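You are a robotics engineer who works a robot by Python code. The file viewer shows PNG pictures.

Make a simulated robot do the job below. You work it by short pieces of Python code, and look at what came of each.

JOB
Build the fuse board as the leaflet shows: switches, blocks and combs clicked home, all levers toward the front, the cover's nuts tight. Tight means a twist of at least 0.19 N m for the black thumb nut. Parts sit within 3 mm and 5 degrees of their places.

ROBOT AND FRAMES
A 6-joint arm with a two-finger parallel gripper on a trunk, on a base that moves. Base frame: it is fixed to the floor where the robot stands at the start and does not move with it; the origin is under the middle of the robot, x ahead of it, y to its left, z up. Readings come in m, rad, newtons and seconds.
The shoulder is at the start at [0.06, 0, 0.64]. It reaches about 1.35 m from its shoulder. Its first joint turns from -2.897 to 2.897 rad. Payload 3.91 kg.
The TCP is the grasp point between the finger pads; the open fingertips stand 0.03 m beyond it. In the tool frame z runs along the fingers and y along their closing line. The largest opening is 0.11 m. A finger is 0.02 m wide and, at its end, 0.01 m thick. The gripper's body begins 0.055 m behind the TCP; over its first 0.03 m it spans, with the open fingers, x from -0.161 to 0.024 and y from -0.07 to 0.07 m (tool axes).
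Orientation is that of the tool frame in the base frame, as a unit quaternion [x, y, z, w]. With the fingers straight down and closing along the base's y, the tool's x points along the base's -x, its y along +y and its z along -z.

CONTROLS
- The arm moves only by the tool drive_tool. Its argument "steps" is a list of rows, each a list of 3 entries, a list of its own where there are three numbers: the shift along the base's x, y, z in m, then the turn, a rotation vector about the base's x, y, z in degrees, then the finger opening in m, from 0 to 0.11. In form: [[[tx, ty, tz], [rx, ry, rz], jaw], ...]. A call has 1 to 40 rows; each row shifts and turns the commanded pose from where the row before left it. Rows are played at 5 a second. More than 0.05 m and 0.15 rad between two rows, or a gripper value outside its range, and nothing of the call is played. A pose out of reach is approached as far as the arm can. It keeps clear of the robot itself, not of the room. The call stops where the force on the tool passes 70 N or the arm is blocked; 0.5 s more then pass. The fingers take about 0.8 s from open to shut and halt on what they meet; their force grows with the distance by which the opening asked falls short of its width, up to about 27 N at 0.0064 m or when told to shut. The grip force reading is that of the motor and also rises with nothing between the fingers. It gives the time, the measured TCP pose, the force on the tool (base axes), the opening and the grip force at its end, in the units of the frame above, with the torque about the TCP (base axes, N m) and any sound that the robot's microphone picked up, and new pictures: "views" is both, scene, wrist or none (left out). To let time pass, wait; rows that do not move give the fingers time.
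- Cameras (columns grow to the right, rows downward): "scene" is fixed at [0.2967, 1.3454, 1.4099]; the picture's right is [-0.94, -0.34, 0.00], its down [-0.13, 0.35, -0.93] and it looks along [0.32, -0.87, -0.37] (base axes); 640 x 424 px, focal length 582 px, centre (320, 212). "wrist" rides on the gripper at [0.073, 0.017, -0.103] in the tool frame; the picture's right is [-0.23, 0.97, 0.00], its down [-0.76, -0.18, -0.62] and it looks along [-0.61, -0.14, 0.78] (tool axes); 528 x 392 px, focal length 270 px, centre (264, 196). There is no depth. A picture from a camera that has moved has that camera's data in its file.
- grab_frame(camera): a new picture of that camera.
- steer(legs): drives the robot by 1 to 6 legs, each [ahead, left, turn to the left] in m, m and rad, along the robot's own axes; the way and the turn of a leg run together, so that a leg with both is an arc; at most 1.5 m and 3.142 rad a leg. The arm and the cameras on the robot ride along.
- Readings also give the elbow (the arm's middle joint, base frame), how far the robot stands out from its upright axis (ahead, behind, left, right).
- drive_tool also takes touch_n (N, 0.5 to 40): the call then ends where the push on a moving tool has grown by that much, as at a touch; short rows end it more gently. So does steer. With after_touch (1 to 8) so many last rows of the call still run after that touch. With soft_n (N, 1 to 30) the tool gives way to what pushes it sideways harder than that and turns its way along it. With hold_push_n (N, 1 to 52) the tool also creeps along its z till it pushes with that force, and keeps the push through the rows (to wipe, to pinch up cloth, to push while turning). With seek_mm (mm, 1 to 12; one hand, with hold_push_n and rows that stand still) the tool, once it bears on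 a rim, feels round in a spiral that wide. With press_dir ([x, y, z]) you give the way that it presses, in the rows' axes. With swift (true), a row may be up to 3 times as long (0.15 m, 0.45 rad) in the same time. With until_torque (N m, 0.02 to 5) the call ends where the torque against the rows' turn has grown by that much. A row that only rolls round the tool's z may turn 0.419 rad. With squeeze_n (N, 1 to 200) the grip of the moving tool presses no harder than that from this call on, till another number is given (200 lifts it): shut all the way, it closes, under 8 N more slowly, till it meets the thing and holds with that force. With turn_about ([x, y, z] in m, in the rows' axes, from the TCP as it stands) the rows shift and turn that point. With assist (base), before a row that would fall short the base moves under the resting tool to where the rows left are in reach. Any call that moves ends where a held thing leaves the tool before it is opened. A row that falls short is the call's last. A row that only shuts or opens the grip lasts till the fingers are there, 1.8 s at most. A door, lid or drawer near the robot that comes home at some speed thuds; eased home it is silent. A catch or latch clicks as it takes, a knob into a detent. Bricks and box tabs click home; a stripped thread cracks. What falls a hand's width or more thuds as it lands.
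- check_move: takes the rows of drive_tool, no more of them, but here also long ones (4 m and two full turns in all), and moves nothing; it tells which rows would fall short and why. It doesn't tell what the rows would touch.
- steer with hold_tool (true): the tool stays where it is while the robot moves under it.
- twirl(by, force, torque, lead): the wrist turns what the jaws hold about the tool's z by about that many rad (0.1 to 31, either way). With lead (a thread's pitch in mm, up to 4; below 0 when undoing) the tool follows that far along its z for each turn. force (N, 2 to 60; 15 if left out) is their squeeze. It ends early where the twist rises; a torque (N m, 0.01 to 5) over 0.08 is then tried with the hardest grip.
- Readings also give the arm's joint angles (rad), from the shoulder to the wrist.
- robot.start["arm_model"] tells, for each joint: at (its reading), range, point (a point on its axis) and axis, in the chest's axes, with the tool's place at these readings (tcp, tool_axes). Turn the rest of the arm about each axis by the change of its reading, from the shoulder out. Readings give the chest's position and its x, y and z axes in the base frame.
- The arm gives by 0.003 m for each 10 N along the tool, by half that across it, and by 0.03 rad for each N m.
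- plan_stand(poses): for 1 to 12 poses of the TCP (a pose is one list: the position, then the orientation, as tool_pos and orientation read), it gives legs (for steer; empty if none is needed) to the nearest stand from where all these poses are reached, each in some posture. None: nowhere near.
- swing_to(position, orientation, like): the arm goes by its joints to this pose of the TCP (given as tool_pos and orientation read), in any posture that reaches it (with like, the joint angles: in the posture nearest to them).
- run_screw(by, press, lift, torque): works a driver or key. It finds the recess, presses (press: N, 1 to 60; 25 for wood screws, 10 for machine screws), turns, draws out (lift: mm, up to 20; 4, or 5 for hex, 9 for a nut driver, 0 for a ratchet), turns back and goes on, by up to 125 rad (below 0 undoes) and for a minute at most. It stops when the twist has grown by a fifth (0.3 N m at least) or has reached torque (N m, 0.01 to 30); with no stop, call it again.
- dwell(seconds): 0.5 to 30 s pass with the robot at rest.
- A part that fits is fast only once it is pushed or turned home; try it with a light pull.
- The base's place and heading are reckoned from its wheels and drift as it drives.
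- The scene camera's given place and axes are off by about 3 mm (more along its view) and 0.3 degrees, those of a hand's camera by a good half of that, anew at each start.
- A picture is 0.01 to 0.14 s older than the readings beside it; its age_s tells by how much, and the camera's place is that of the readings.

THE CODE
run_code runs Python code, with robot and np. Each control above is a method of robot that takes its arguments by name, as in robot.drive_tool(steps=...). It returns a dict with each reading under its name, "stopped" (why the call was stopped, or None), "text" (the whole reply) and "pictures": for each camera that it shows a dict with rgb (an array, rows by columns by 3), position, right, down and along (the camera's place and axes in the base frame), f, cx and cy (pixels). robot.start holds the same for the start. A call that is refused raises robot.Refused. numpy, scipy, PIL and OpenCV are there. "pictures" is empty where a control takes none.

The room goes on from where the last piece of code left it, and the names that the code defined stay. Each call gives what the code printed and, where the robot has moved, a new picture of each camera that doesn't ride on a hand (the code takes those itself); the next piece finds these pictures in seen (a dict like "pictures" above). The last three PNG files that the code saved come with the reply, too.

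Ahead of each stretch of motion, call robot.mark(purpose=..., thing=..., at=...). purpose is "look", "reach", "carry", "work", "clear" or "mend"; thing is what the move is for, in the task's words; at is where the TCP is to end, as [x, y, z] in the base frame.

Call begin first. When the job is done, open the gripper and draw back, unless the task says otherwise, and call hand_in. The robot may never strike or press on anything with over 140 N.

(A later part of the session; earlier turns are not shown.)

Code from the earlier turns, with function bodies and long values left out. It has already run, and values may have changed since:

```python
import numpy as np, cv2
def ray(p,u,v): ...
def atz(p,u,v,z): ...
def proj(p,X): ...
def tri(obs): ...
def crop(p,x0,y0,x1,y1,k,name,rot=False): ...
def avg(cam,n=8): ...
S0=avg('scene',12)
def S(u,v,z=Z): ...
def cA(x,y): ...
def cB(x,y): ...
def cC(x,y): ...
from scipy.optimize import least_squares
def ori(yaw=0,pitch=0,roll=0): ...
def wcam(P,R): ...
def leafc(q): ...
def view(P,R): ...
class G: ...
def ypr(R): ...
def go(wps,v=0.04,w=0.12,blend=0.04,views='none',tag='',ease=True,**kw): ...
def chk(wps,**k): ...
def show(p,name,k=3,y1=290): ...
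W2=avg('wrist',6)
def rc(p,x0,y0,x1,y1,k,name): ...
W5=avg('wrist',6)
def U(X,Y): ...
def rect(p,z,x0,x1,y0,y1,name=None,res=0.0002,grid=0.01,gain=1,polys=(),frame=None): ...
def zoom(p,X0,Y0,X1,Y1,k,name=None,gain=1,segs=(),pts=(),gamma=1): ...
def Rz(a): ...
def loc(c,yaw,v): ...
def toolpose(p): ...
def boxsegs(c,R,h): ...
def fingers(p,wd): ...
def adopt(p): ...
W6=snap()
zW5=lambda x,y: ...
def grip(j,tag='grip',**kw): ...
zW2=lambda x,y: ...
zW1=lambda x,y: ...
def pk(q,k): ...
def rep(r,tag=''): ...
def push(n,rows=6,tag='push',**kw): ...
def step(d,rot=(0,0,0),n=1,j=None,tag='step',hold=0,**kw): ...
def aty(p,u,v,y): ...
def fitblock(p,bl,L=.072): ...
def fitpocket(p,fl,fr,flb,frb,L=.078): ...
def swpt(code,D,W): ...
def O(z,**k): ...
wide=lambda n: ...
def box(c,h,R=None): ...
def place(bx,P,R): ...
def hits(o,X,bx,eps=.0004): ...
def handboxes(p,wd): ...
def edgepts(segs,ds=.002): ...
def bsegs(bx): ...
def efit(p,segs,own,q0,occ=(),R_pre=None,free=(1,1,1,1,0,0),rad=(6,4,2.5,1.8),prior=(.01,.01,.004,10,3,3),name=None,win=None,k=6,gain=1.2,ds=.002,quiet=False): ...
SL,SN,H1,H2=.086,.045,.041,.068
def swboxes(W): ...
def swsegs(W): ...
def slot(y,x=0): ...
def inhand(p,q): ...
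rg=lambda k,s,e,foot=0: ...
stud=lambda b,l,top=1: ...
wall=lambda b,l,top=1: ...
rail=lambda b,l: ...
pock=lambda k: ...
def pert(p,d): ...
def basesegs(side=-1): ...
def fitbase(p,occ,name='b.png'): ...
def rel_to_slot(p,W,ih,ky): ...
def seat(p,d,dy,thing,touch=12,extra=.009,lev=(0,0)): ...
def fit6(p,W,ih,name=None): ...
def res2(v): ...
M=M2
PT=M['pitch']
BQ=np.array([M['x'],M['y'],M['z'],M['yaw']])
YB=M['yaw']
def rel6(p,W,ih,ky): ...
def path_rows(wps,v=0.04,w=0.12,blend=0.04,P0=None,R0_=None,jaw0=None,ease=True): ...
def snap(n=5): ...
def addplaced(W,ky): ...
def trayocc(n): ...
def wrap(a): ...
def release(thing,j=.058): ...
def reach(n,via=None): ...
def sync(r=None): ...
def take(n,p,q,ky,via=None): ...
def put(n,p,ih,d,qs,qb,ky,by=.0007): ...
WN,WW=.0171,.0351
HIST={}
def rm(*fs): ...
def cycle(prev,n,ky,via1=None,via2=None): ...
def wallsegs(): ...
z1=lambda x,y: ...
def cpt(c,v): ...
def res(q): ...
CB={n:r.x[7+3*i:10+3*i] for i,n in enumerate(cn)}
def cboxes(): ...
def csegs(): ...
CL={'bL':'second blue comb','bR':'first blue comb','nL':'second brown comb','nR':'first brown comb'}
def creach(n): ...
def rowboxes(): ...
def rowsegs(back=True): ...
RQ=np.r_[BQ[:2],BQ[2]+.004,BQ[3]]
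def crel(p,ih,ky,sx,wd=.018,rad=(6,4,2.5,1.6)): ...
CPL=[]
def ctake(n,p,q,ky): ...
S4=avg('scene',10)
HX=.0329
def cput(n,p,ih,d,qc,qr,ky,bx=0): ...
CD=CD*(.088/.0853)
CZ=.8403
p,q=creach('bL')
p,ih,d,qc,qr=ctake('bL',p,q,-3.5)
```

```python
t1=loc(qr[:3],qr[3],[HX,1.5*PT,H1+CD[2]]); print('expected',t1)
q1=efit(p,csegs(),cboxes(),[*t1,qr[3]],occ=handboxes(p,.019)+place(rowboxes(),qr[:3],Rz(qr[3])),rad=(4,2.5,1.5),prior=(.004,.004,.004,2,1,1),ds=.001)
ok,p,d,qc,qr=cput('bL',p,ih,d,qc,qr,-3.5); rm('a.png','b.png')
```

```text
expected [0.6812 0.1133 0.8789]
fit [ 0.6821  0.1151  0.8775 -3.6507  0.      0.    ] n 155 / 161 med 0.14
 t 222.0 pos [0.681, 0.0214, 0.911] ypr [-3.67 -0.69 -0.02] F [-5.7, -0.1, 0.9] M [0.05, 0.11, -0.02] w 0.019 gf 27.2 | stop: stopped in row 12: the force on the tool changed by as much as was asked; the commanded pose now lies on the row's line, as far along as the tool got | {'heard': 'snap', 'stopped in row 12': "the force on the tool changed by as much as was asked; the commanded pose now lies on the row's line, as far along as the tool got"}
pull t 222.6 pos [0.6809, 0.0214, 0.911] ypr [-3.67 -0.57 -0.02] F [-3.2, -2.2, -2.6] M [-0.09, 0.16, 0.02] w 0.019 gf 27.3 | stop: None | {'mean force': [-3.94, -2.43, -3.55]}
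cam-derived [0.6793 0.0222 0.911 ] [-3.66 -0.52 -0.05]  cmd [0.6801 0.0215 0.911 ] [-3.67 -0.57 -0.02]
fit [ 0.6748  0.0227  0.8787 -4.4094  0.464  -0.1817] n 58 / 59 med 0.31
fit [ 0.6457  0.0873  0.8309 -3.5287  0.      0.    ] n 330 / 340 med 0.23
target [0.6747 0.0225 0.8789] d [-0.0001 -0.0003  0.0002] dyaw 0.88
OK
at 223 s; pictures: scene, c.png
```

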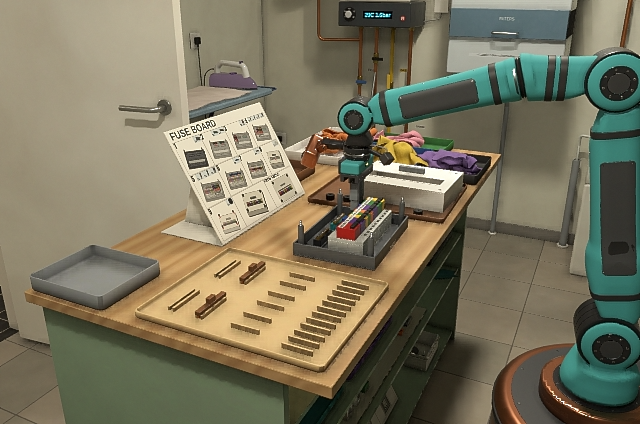

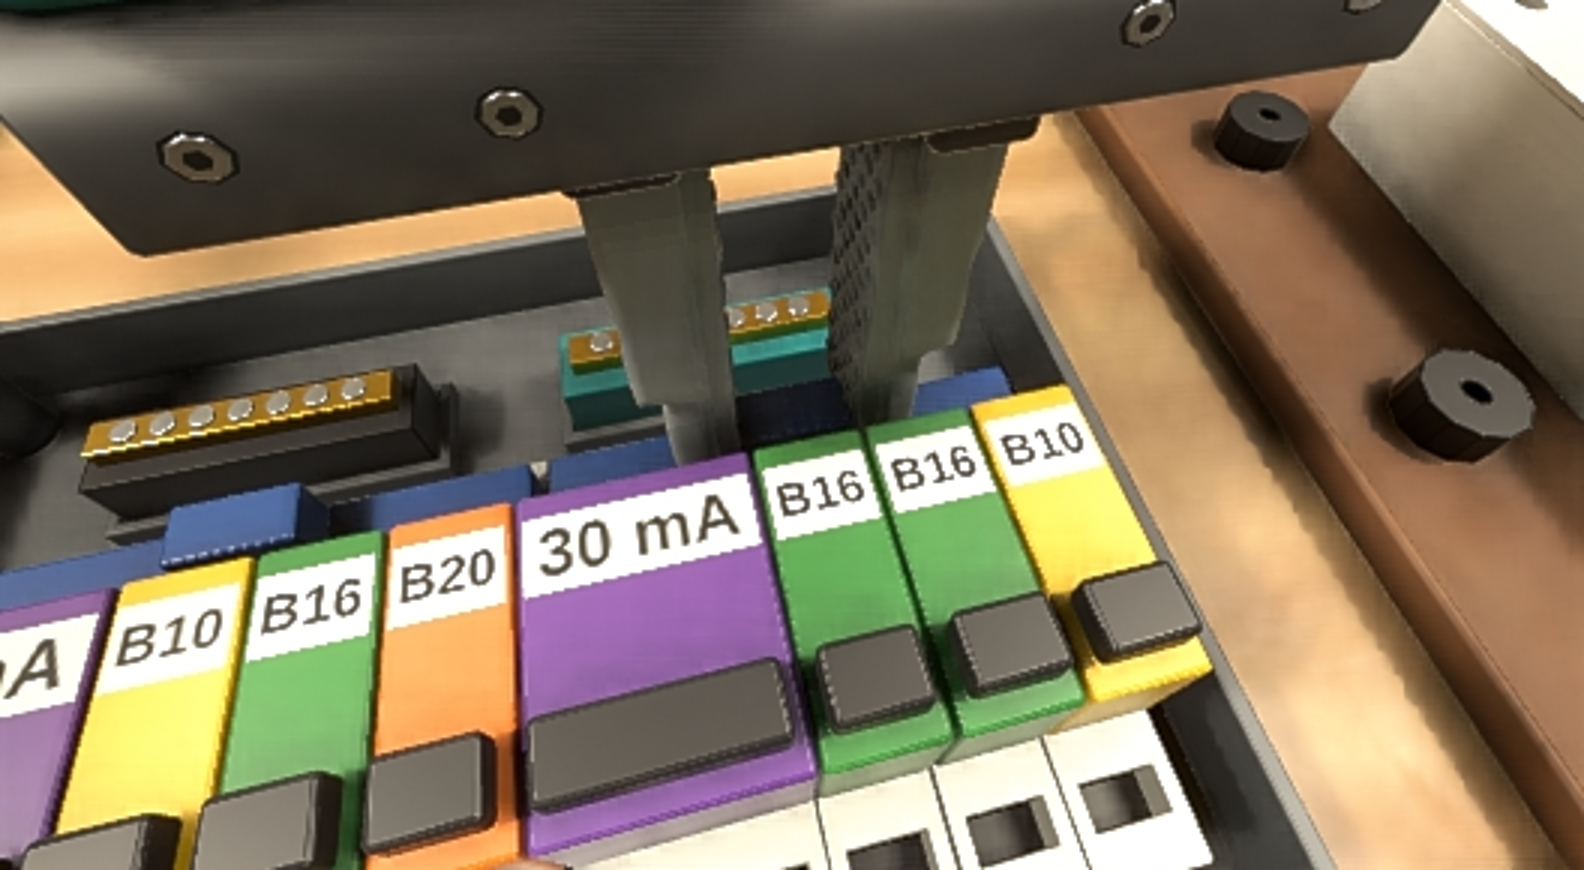

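```python
release('second blue comb',.032)
p,q=creach('nR')
assert np.linalg.norm(q[:2]-CB['nR'][:2])<.005 and abs(q[2]-CZ)<.003
p,ih,d,qc,qr=ctake('nR',p,q,1.5)
```

```text
open t 223.6 pos [0.6792, 0.0224, 0.9124] ypr [-3.67 -0.69 -0.02] F [0.5, 1.0, -0.1] M [-0.03, 0.01, -0.02] w 0.0319 gf 0.1 | stop: None | {'mean force': [-0.57, -0.08, -0.08]}
 t 227.8 pos [0.8136, 0.3482, 0.9042] ypr [-6.54  0.68  0.15] F [-0.3, 0.0, -0.2] M [0.01, 0.01, 0.02] w 0.0382 gf 0.0 | stop: None | {}
cam-derived [0.8123 0.3484 0.9048] [-6.68  0.7   0.29]  cmd [0.8101 0.3486 0.902 ] [-6.58 -0.    0.  ]
fit [ 0.8133  0.3464  0.8407 -5.8703  0.      0.    ] n 318 / 329 med 0.2
 t 229.3 pos [0.8111, 0.3485, 0.8718] ypr [-5.73  0.24 -0.22] F [-0.2, 0.4, 0.1] M [-0.03, 0.0, 0.01] w 0.0324 gf 0.0 | stop: None | {}
grip t 229.9 pos [0.8096, 0.3478, 0.8716] ypr [-5.73  0.12 -0.11] F [0.8, 0.1, 1.6] M [0.1, -0.01, -0.05] w 0.019 gf 27.0 | stop: None | {'mean force': [0.13, 0.36, 0.7]}
cam-derived [0.8078 0.3485 0.8714] [-5.79  0.1  -0.1 ]  cmd [0.8098 0.3468 0.873 ] [-5.87 -0.    0.  ]
fit [ 0.8111  0.3481  0.8399 -5.8522  0.      0.    ] n 204 / 204 med 0.27
in hand [ 0.0033  0.     -0.0315] [-0.0637  0.0995  0.0981]
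 t 233.5 pos [0.612, 0.1165, 0.9364] ypr [-3.55  0.12 -0.23] F [0.0, -1.0, -0.6] M [-0.02, -0.03, 0.02] w 0.019 gf 27.0 | stop: None | {}
cam-derived [0.6104 0.1164 0.9369] [-3.5   0.09 -0.32]  cmd [0.6098 0.1172 0.9379] [-3.55 -0.    0.  ]
fit [ 0.6138  0.116   0.9054 -3.557   0.0125 -0.2252] n 202 / 203 med 0.2
fit [ 0.6471  0.0874  0.8304 -3.6405  0.      0.    ] n 477 / 481 med 0.2
target [0.616  0.1164 0.8784] d [ 0.0022  0.0004 -0.027 ] dyaw -0.08
at 233 s; pictures: scene, c.png, a.png, b.png
```

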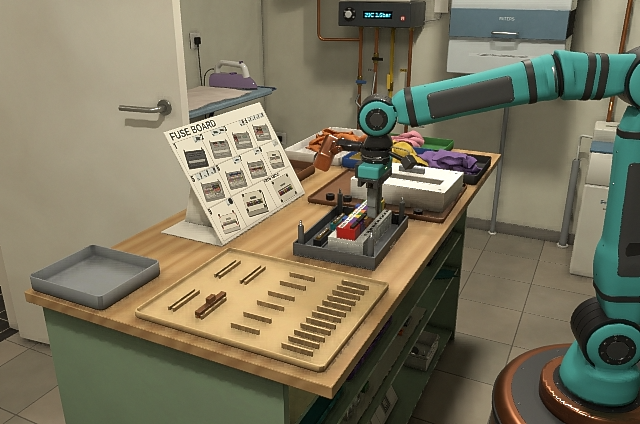

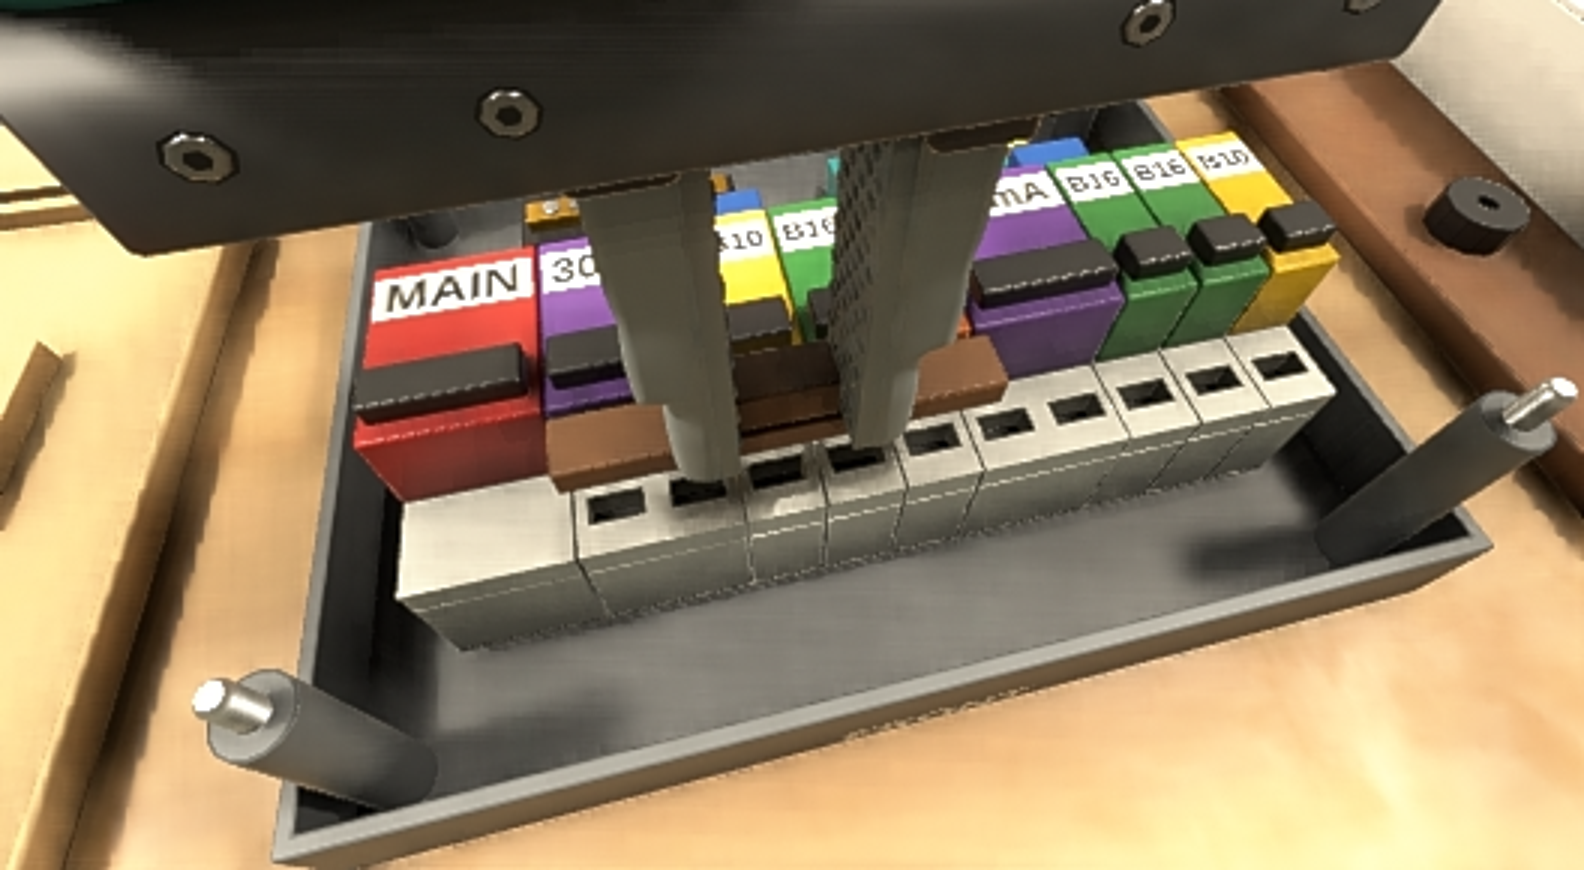

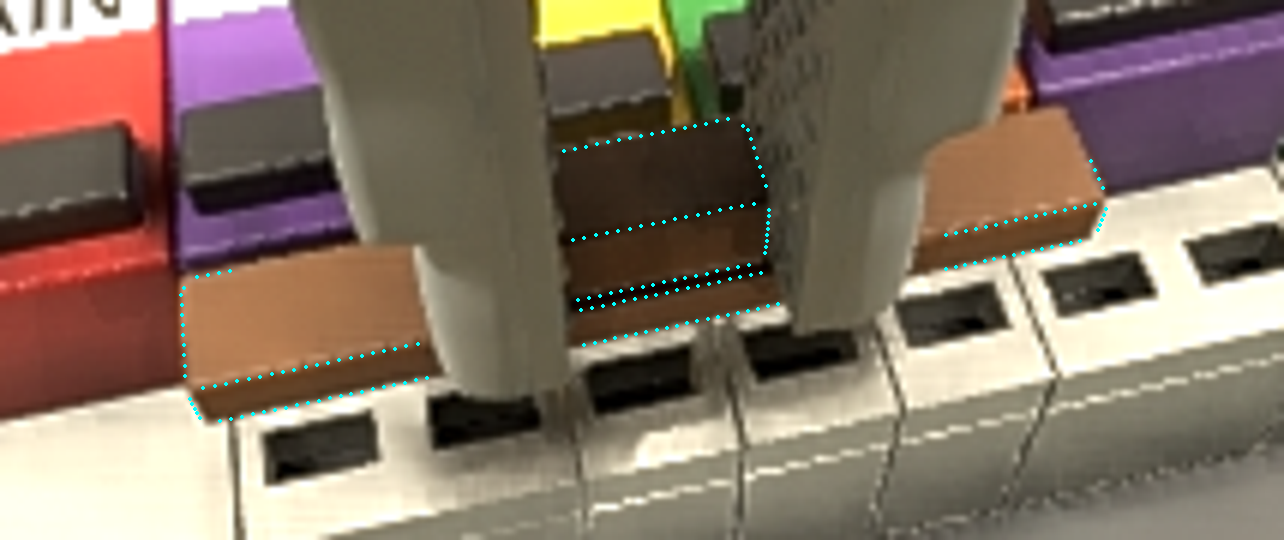

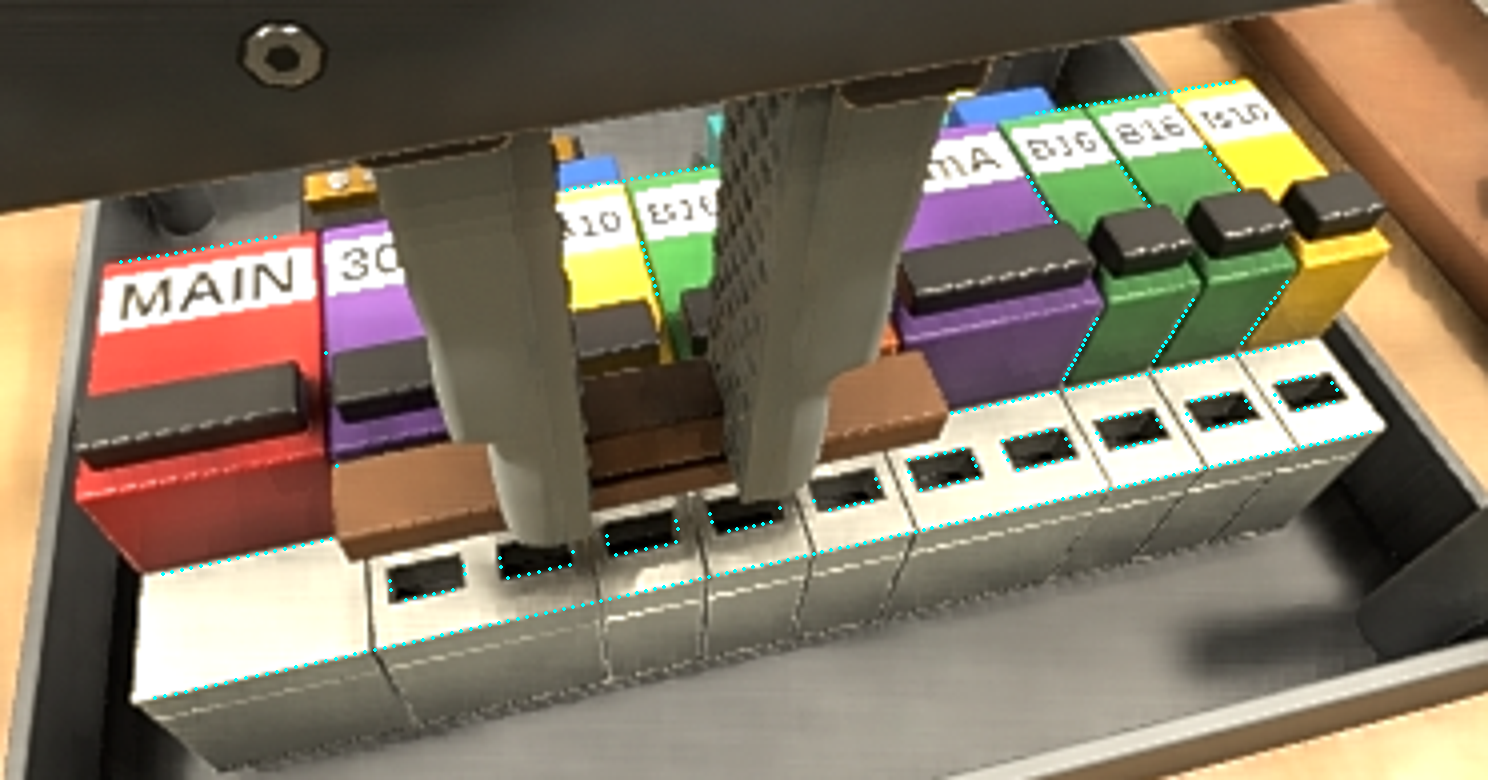

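```python
HIST['front']=p
ok,p,d,qc,qr=cput('nR',p,ih,d,qc,qr,1.5,bx=-.0003); rm('a.png','b.png')
```

```text
t 236.2 pos [0.613, 0.1164, 0.9112] ypr [-3.32 -0.24  0.22] F [-0.7, 1.1, 1.4] M [-0.04, -0.02, 0.03] w 0.019 gf 27.6 | stop: stopped in row 11: the force on the tool changed by as much as was asked; the commanded pose now lies on the row's line, as far along as the tool got | {'heard': 'snap', 'stopped in row 11': "the force on the tool changed by as much as was asked; the commanded pose now lies on the row's line, as far along as the tool got"}
pull t 236.8 pos [0.6131, 0.1164, 0.9113] ypr [-3.32 -0.24  0.22] F [0.3, 0.1, -5.3] M [-0.03, -0.04, -0.02] w 0.019 gf 26.8 | stop: None | {'mean force': [-0.1, 0.56, -3.91]}
cam-derived [0.6138 0.1165 0.9103] [-3.42 -0.17  0.09]  cmd [0.6123 0.1165 0.9113] [-3.32 -0.24  0.22]
fit [ 0.6167  0.1169  0.8797 -3.4384  0.2744  0.1905] n 202 / 205 med 0.17
fit [ 0.6472  0.0881  0.8324 -3.6086  0.      0.    ] n 380 / 380 med 0.18
target [0.616  0.1171 0.8804] d [-0.0006  0.0002  0.0007] dyaw -0.17
OK
at 237 s; pictures: scene, c.png
```

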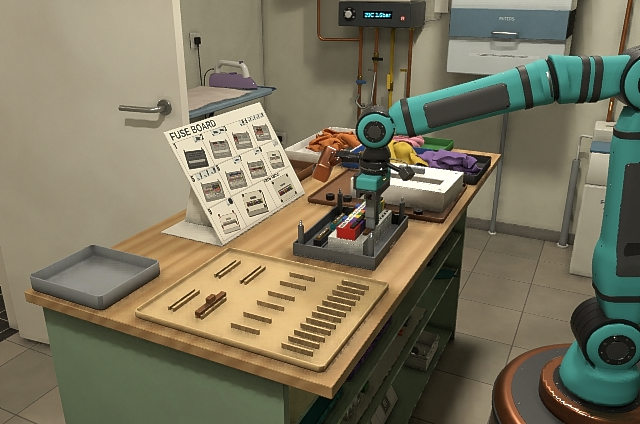

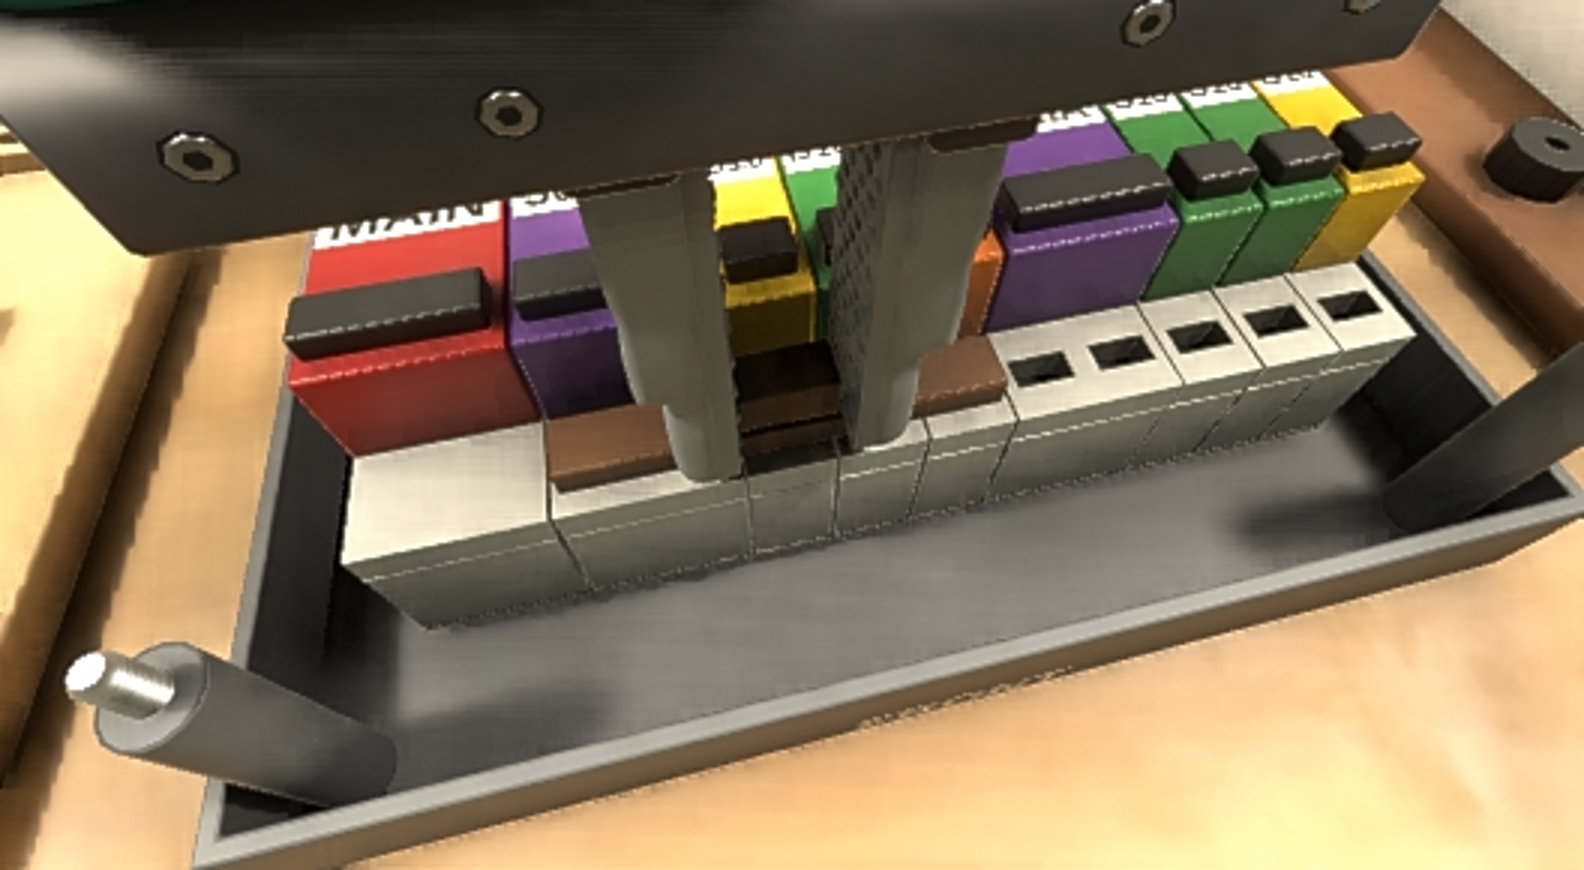

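```python
release('first brown comb',.032)
p,q=creach('nL')
assert np.linalg.norm(q[:2]-CB['nL'][:2])<.005 and abs(q[2]-CZ)<.003
p,ih,d,qc,qr=ctake('nL',p,q,-3.5); HIST['front2']=p
assert 0<d[0]<.006 and abs(d[1])<.004 and abs(qr[3]-qc[3])<1
ok,p,d,qc,qr=cput('nL',p,ih,d,qc,qr,-3.5,bx=0); rm('a.png','b.png')
S5=avg('scene',10); crop(S5,300,150,480,240,9,'b.png')
```

```text
open t 238.4 pos [0.613, 0.1165, 0.9112] ypr [-3.32 -0.24  0.22] F [-0.3, -0.3, 0.4] M [-0.02, 0.0, 0.06] w 0.0322 gf 0.8 | stop: None | {'mean force': [0.16, -0.15, 0.22]}
 t 243.1 pos [0.8254, 0.4962, 0.904] ypr [-6.19  0.01 -0.11] F [0.2, -0.1, 0.4] M [0.01, -0.01, 0.0] w 0.0369 gf 0.1 | stop: None | {}
cam-derived [0.8265 0.4967 0.9039] [-6.24 -0.02 -0.08]  cmd [0.8252 0.4963 0.902 ] [-6.23 -0.    0.  ]
fit [ 0.829   0.4959  0.8408 -5.7681  0.      0.    ] n 328 / 330 med 0.2
 t 244.8 pos [0.8261, 0.4967, 0.873] ypr [-5.96  0.11  0.01] F [0.2, -0.8, 0.1] M [-0.01, -0.01, -0.01] w 0.0321 gf 0.1 | stop: None | {}
grip t 245.4 pos [0.8262, 0.497, 0.8719] ypr [-5.96  0.12 -0.11] F [0.0, 0.4, 0.8] M [0.01, -0.04, 0.01] w 0.0188 gf 26.7 | stop: None | {'mean force': [-0.23, 0.17, 0.03]}
cam-derived [0.8245 0.4973 0.8729] [-6.    0.01 -0.08]  cmd [0.8255 0.4963 0.8732] [-5.77 -0.    0.  ]
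fit [ 0.828   0.4969  0.8408 -5.9804  0.      0.    ] n 205 / 205 med 0.24
in hand [ 0.0036  0.     -0.0321] [0.0181 0.014  0.0755]
 t 250.2 pos [0.6036, 0.026, 0.9387] ypr [-3.78  0.1   0.35] F [-0.1, 0.3, -0.5] M [-0.02, 0.02, 0.02] w 0.0188 gf 27.7 | stop: None | {}
cam-derived [0.6031 0.0252 0.9381] [-3.75  0.14  0.31]  cmd [0.604  0.0275 0.9385] [-3.55 -0.    0.  ]
fit [ 0.6063  0.0252  0.9069 -3.7813 -0.1253  0.3888] n 205 / 205 med 0.2
fit [ 0.6467  0.0872  0.8303 -3.6993  0.      0.    ] n 414 / 417 med 0.19
target [0.6098 0.0265 0.8783] d [ 0.0035  0.0013 -0.0286] dyaw 0.08
 t 253.0 pos [0.6091, 0.0269, 0.9109] ypr [-3.9   0.01 -0.23] F [-2.3, -3.8, 2.2] M [-0.01, 0.01, -0.02] w 0.0188 gf 27.2 | stop: stopped in row 12: the force on the tool changed by as much as was asked; the commanded pose now lies on the row's line, as far along as the tool got | {'heard': 'snap', 'stopped in row 12': "the force on the tool changed by as much as was asked; the commanded pose now lies on the row's line, as far along as the tool got"}
pull t 253.7 pos [0.6091, 0.0269, 0.9109] ypr [-3.78 -0.11 -0.23] F [-1.4, -4.2, -4.0] M [-0.03, -0.03, -0.01] w 0.0188 gf 26.9 | stop: None | {'mean force': [-2.97, -3.88, -2.74]}
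cam-derived [0.6061 0.0265 0.9112] [-3.69  0.01 -0.22]  cmd [0.6083 0.027  0.9109] [-3.78 -0.11 -0.23]
fit [ 0.6091  0.0266  0.8804 -3.7055  0.0041 -0.1469] n 201 / 205 med 0.16
fit [ 0.6453  0.0871  0.8329 -3.5455  0.      0.    ] n 238 / 239 med 0.17
target [0.6085 0.0263 0.8809] d [-0.0006 -0.0003  0.0005] dyaw 0.16
OK
at 254 s; pictures: scene, c.png, b.png
```

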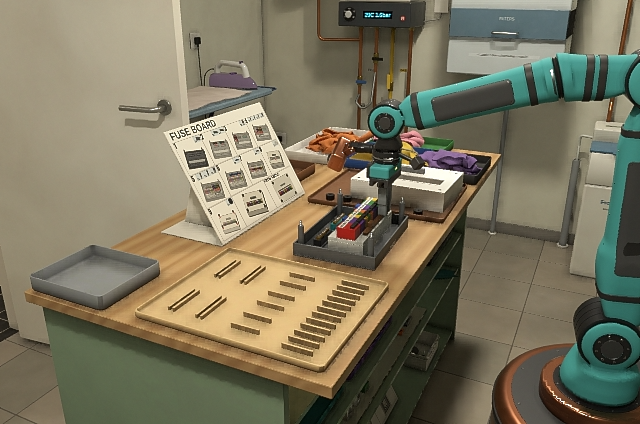

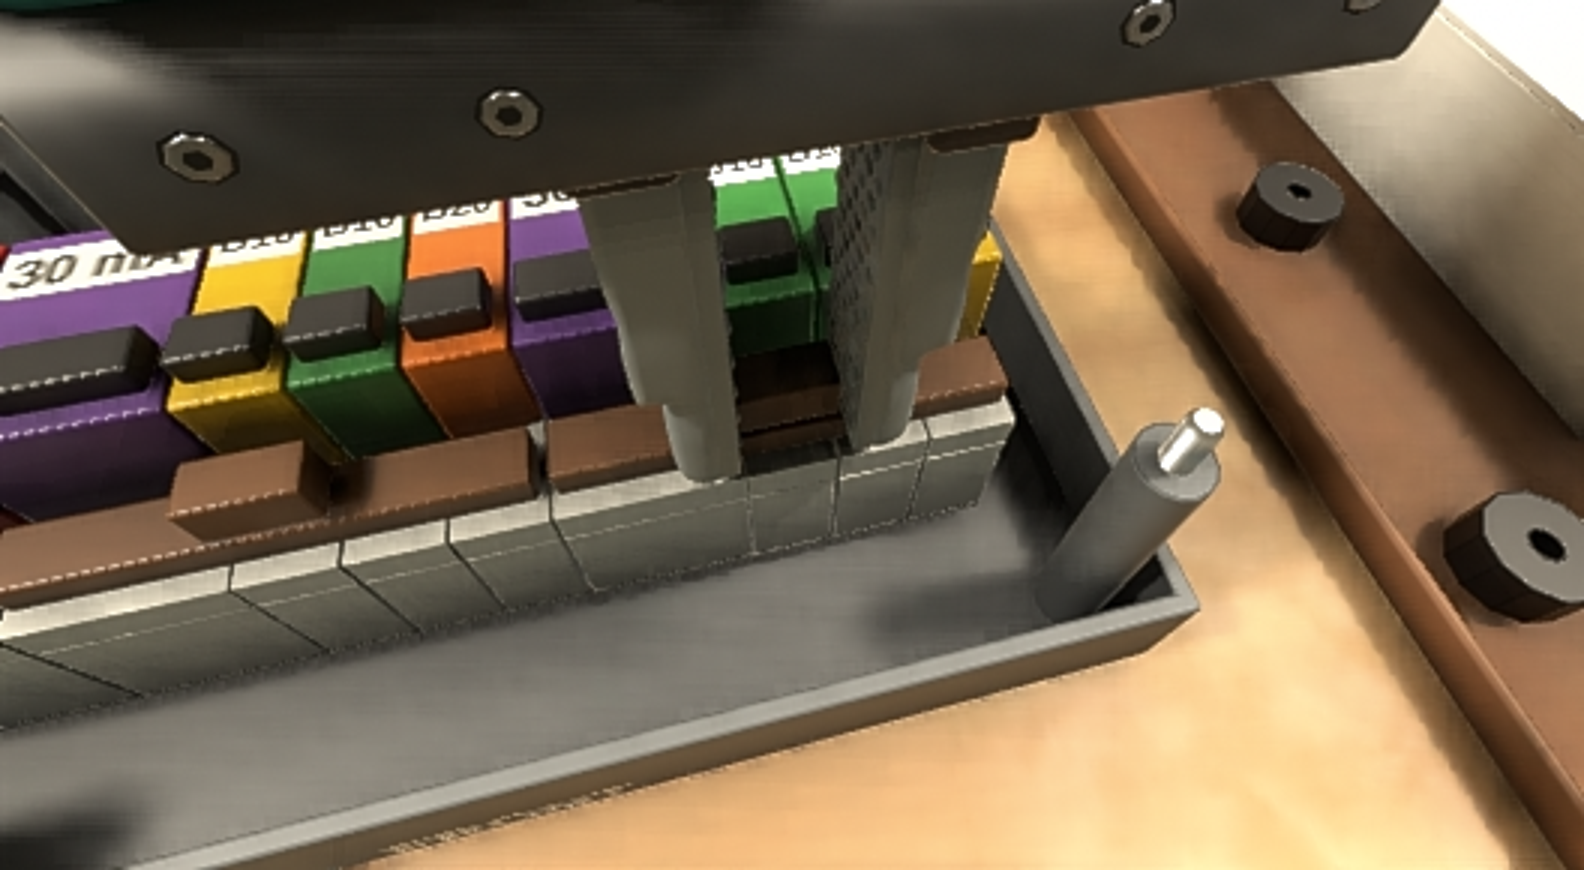

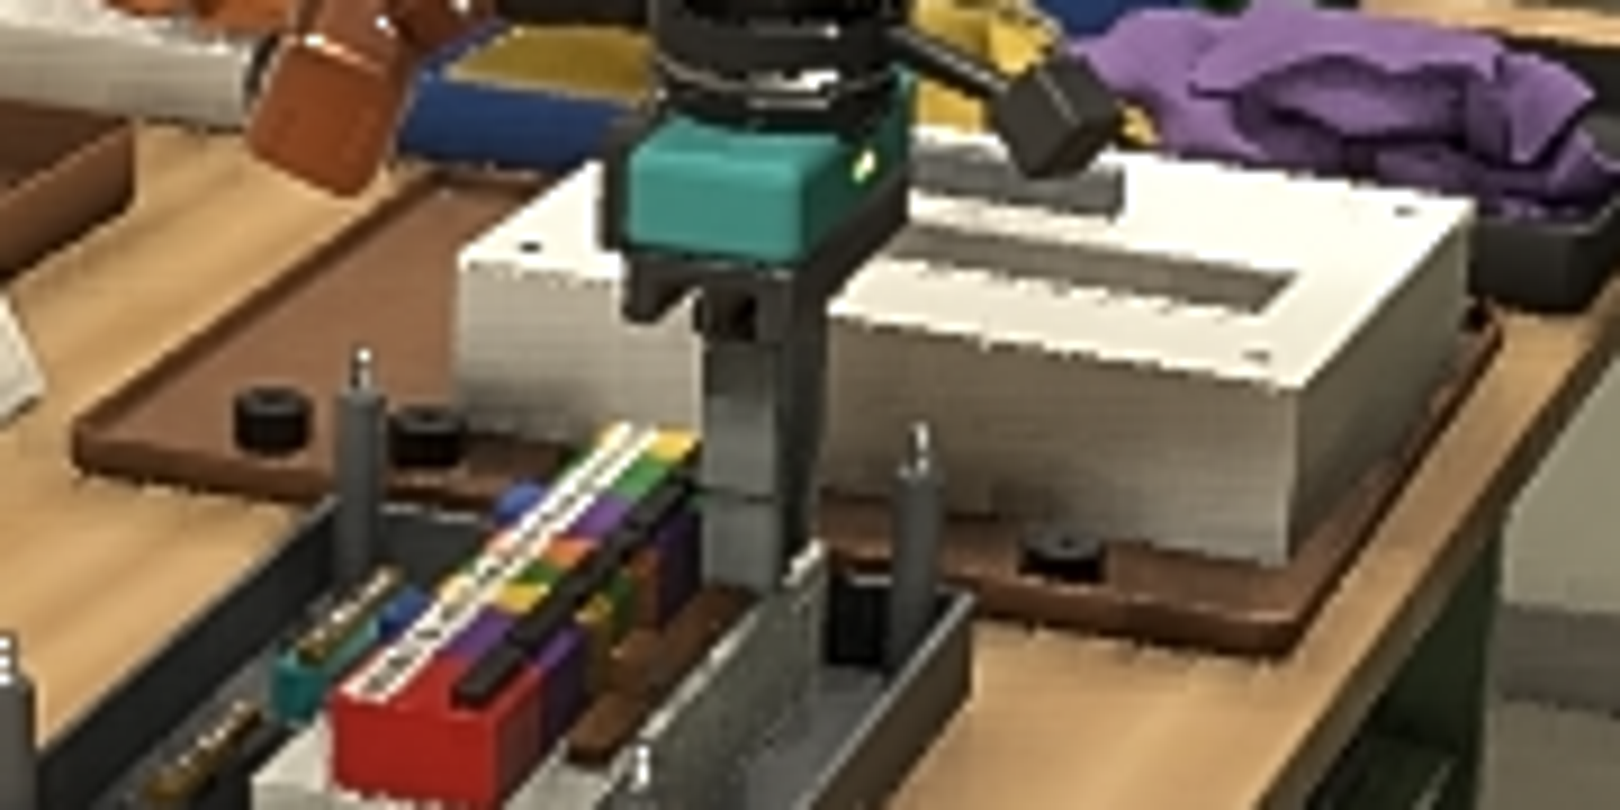

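```python
def BW(v): return loc(BQ[:3],BQ[3],v)
STUD={'FL':BW([M['sf'],M['sy'],M['sz']]),'FR':BW([M['sf'],-M['sy'],M['sz']]),'BL':BW([M['sb'],M['sy'],M['sz']]),'BR':BW([M['sb'],-M['sy'],M['sz']])}; print(STUD)
kp=[(STUD['BR'],cC(478,313)),(STUD['FL'],cC(728,658)),(STUD['FR'],cC(977,385)),(STUD['BL'],cC(165,566)),(BW([M['wf'],M['wy'],M['wz']]),cC(760,862)),(BW([M['wf'],-M['wy'],M['wz']]),cC(1021,528)),(BW([M['wb'],M['wy'],M['wz']]),cC(105,742)),
(np.array([.8178,-.1655,.8365]),cC(403,352)),(loc([.7325,.521,.8265],-6.1,swpt('nFL',(SL,SN,H1,H2),WW)),cB(752,428)),(loc([.618,.5585,.8265],-5.8,swpt('nFL',(SL,SN,H1,H2),WN)),cB(1080,552)),(loc([.773,.3319,.8265],-93.2,swpt('nFR',(SL,SN,H1,H2),WW)),cB(875,160))]
r=least_squares(lambda v:np.r_[np.concatenate([(proj(pert(S0,v),X)-uv)/.4 for X,uv in kp]),v/np.array([.004]*3+[.005]*3)],np.zeros(6),loss='soft_l1'); print(r.x,r.fun[:-6]*.4); SC=pert(S0,r.x)
ZC=.8825
print('W5 holes',atz(W5,*U(648,796),ZC),atz(W5,*U(1392,660),ZC),'corners',atz(W5,*U(557,716),ZC),atz(W5,*U(1418,569),ZC),'window',atz(W5,*U(853,826),ZC),atz(W5,*U(1073,785),ZC))
print('tri hole',tri([(W5,*U(648,796)),(W2,*U(1411,149)),(HIST['bL_hover'] if 0 else SC,*cC(631,218))]),tri([(W5,*U(557,716)),(W6,*U(206,772)),(W2,*U(1346,128)),(SC,*cC(565,232))]))
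print('scene holes',[atz(SC,*cC(*a),ZC) for a in ((631,218),(802,98),(1277,316),(1409,188))])
c1=lambda x,y:(270+x/6,110+y/6)
print('handle foot',atz(SC,*c1(777,365),ZC),atz(SC,*c1(928,385),ZC))
```

```text
{'FL': array([0.5896, 0.2124, 0.9062]), 'FR': array([ 0.5746, -0.0285,  0.9062]), 'BL': array([0.7594, 0.2019, 0.9062]), 'BR': array([ 0.7445, -0.0391,  0.9062])}
[-0.0029  0.01    0.0006 -0.0066  0.0013 -0.0006] [ 0.3221  0.0173  0.2767 -0.0302 -0.0289 -0.0645  0.5429 -0.4321 -0.4339 -0.5652  0.126   0.0577  0.2216 -0.6847 -0.9708  1.6092 -0.2175  0.834   0.1715
  0.1783 -0.8473  0.0238]
W5 holes [ 0.7449 -0.2155  0.8825] [ 0.7236 -0.3865  0.8825] corners [ 0.7657 -0.1984  0.8825] [ 0.7394 -0.4079  0.8825] window [ 0.7278 -0.2556  0.8825] [ 0.7217 -0.3032  0.8825]
tri hole (array([ 0.7443, -0.2155,  0.8852]), [0.0003240646150713107, 0.0010880967787425633, 0.0009766405618259026]) (array([ 0.7648, -0.199 ,  0.8835]), [0.0007216727089745754, 0.0006693769641040914, 0.0004317083324611788, 0.0005383637410356772])
scene holes [array([ 0.7473, -0.2267,  0.8825]), array([ 0.7278, -0.4017,  0.8825]), array([ 0.5054, -0.1994,  0.8825]), array([ 0.4828, -0.366 ,  0.8825])]
handle foot [ 0.6491 -0.3322  0.8825] [ 0.5706 -0.3257  0.8825]
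at 254 s; pictures: none, as the robot has not moved
```

```python
release('second brown comb',.032)
robot.mark(purpose='reach',thing='cover handle',at=[.609,-.324,.92])
r=go([([G.P[0],G.P[1],.985],None,None),([.611,-.315,1.005],ori(-7.1),.045)],blend=.035)
WC1=snap(); show(WC1,'c.png')
rect(WC1,.885,-.1,.14,-.10,.16,'a.png',frame=((.6164,-.2654),-97.1),res=.0002,gain=.95)
```

```text
open t 254.7 pos [0.6082, 0.0281, 0.911] ypr [-3.78  0.01 -0.34] F [-0.2, -0.1, 0.3] M [0.01, 0.0, -0.03] w 0.0318 gf 0.0 | stop: None | {'mean force': [0.46, -1.35, 0.56]}
 t 258.2 pos [0.6134, -0.3164, 1.0066] ypr [-6.77 -0.01  0.11] F [0.2, 0.5, 0.8] M [0.02, -0.02, 0.02] w 0.0449 gf 0.1 | stop: None | {}
cam-derived [ 0.6121 -0.316   1.0069] [-6.73  0.09  0.19]  cmd [ 0.611 -0.315  1.005] [-7.1 -0.   0. ]
at 258 s; pictures: scene, c.png, a.png
```

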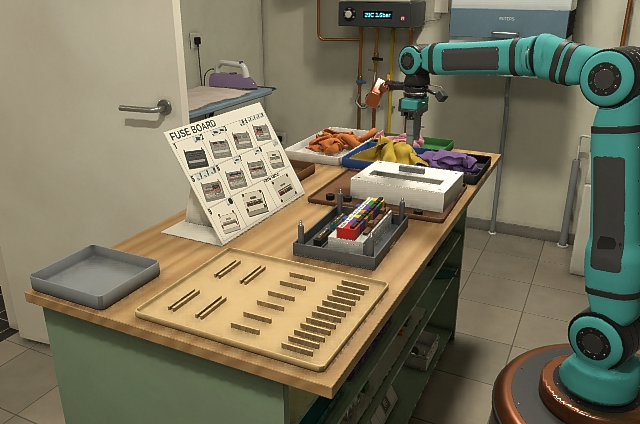

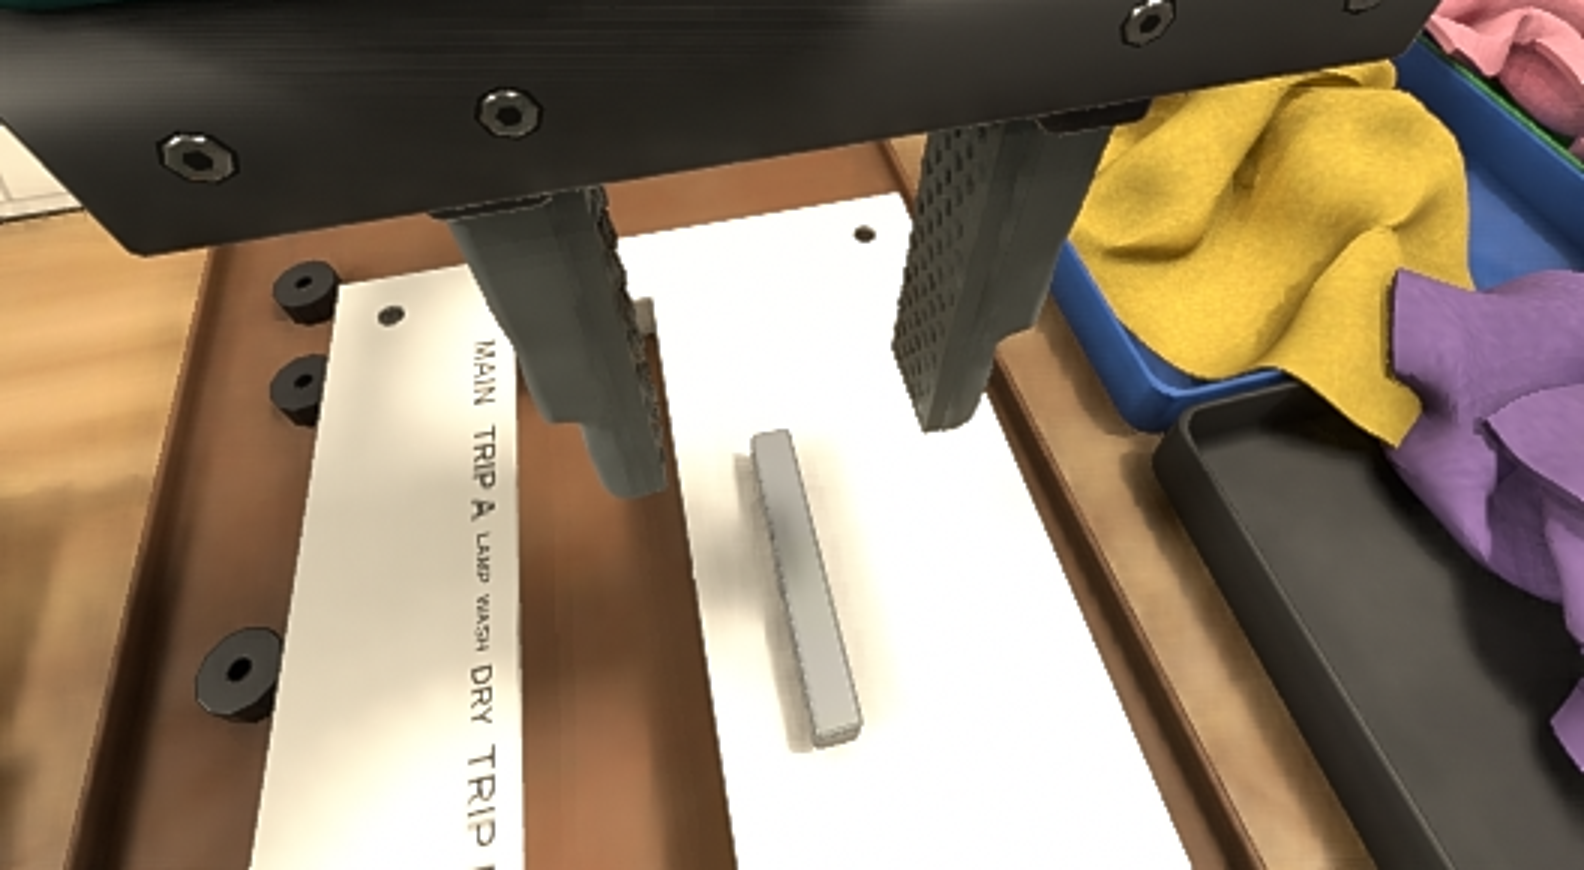

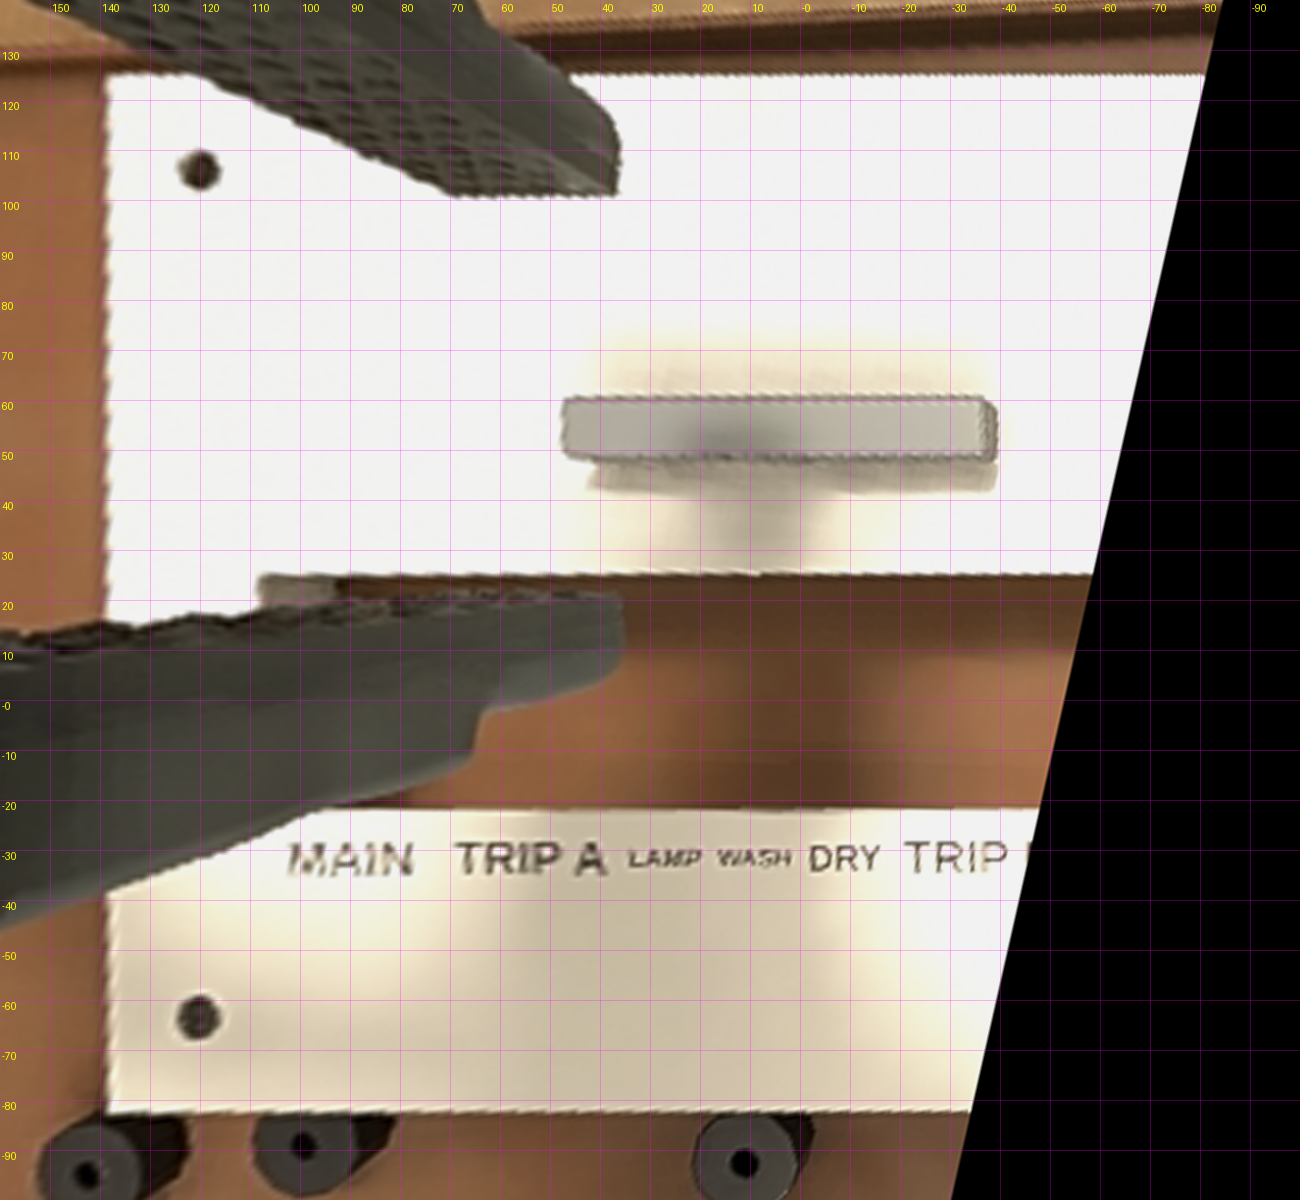

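```python
KV=dict(f=-.0846,b=.1239,y=.1393,w=.0235,wy=.1093,hx=.0518,hw=.006,hl=.04,hh=.014)
def kboxes(k=None):
    k=k or KV; t=.0015
    return [box([k['hx'],0,k['hh']/2],[k['hw'],k['hl'],k['hh']/2]),
            box([(k['b']+k['w'])/2,0,-t],[(k['b']-k['w'])/2,k['y'],t]),box([(k['f']-k['w'])/2,0,-t],[(-k['f']-k['w'])/2,k['y'],t]),
            box([0,(k['y']+k['wy'])/2,-t],[k['w'],(k['y']-k['wy'])/2,t]),box([0,-(k['y']+k['wy'])/2,-t],[k['w'],(k['y']-k['wy'])/2,t])]
def circ(c,r,n=16): 
    a=np.linspace(0,2*np.pi,n+1); P=np.array(c)+np.c_[r*np.cos(a),r*np.sin(a),0*a]; return [P[i:i+2] for i in range(n)]
def ksegs(k=None):
    k=k or KV; s=[]
    for x,y in ((k['f'],k['y']),(k['b'],k['y']),(k['w'],k['wy']),(-k['w'],k['wy'])): s.append(np.array([[x,-y,0],[x,y,0]]))
    for sy in (-1,1): s+=[np.array([[k['f'],sy*k['y'],0],[k['b'],sy*k['y'],0]]),np.array([[-k['w'],sy*k['wy'],0],[k['w'],sy*k['wy'],0]])]
    for e in bsegs(kboxes(k)[:1]):
        if abs(e[0][1]-e[1][1])<1e-6: s+=[e]*3
        elif e[0][2]>0: s.append(e)
    return s
o=loc([.6164,-.2654,.8843],-97.1,[.0018,0,0])
qk=efit(WC1,ksegs(),kboxes(),[*o,-97.1],occ=handboxes(WC1,.045),rad=(3,2,1.5),prior=(.003,.003,.002,1,1,1),name='a.png',gain=.95,ds=.002)
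for uv in (U(391,315.5),U(864,234)): print('hole',Rz(-qk[3]).apply(atz(WC1,*uv,qk[2])-qk[:3]))
h=loc(qk[:3],qk[3],[KV['hx'],0,0]); print(h)
adopt(WC1)
r=go([([h[0],h[1],.945],ori(qk[3]+90),.034),([h[0],h[1],qk[2]+.0325],None,None,.018)],v=.03,blend=.015)
WC2=snap(); show(WC2,'c.png')
qk2=efit(WC2,ksegs(),kboxes(),qk[:4],occ=handboxes(WC2,.034),rad=(6,4,2,1.5),prior=(.003,.003,.002,1,1,1),name='b.png',gain=.95)
ih=inhand(WC2,qk2); print(ih[0],ih[1].as_euler('ZYX',degrees=True))
```

```text
fit [  0.6168  -0.267    0.8838 -97.0516   0.       0.    ] n 541 / 541 med 0.2
hole [-0.0656  0.1209  0.    ]
hole [0.1046 0.1206 0.    ]
[ 0.6104 -0.3184  0.8838]
 t 259.8 pos [0.611, -0.3179, 0.9157] ypr [-7.45 -0.12  0.11] F [0.5, 0.8, -0.1] M [0.02, -0.01, 0.04] w 0.0339 gf 0.0 | stop: None | {}
cam-derived [ 0.6093 -0.317   0.9158] [-7.45 -0.11  0.21]  cmd [ 0.6104 -0.3184  0.9163] [-7.05 -0.    0.  ]
fit [  0.6168  -0.2667   0.8832 -97.2526   0.       0.    ] n 324 / 357 med 0.19
[ 0.0009  0.0508 -0.0328] [-89.7997  -0.2106   0.1081]
at 260 s; pictures: scene, a.png, c.png, b.png
```

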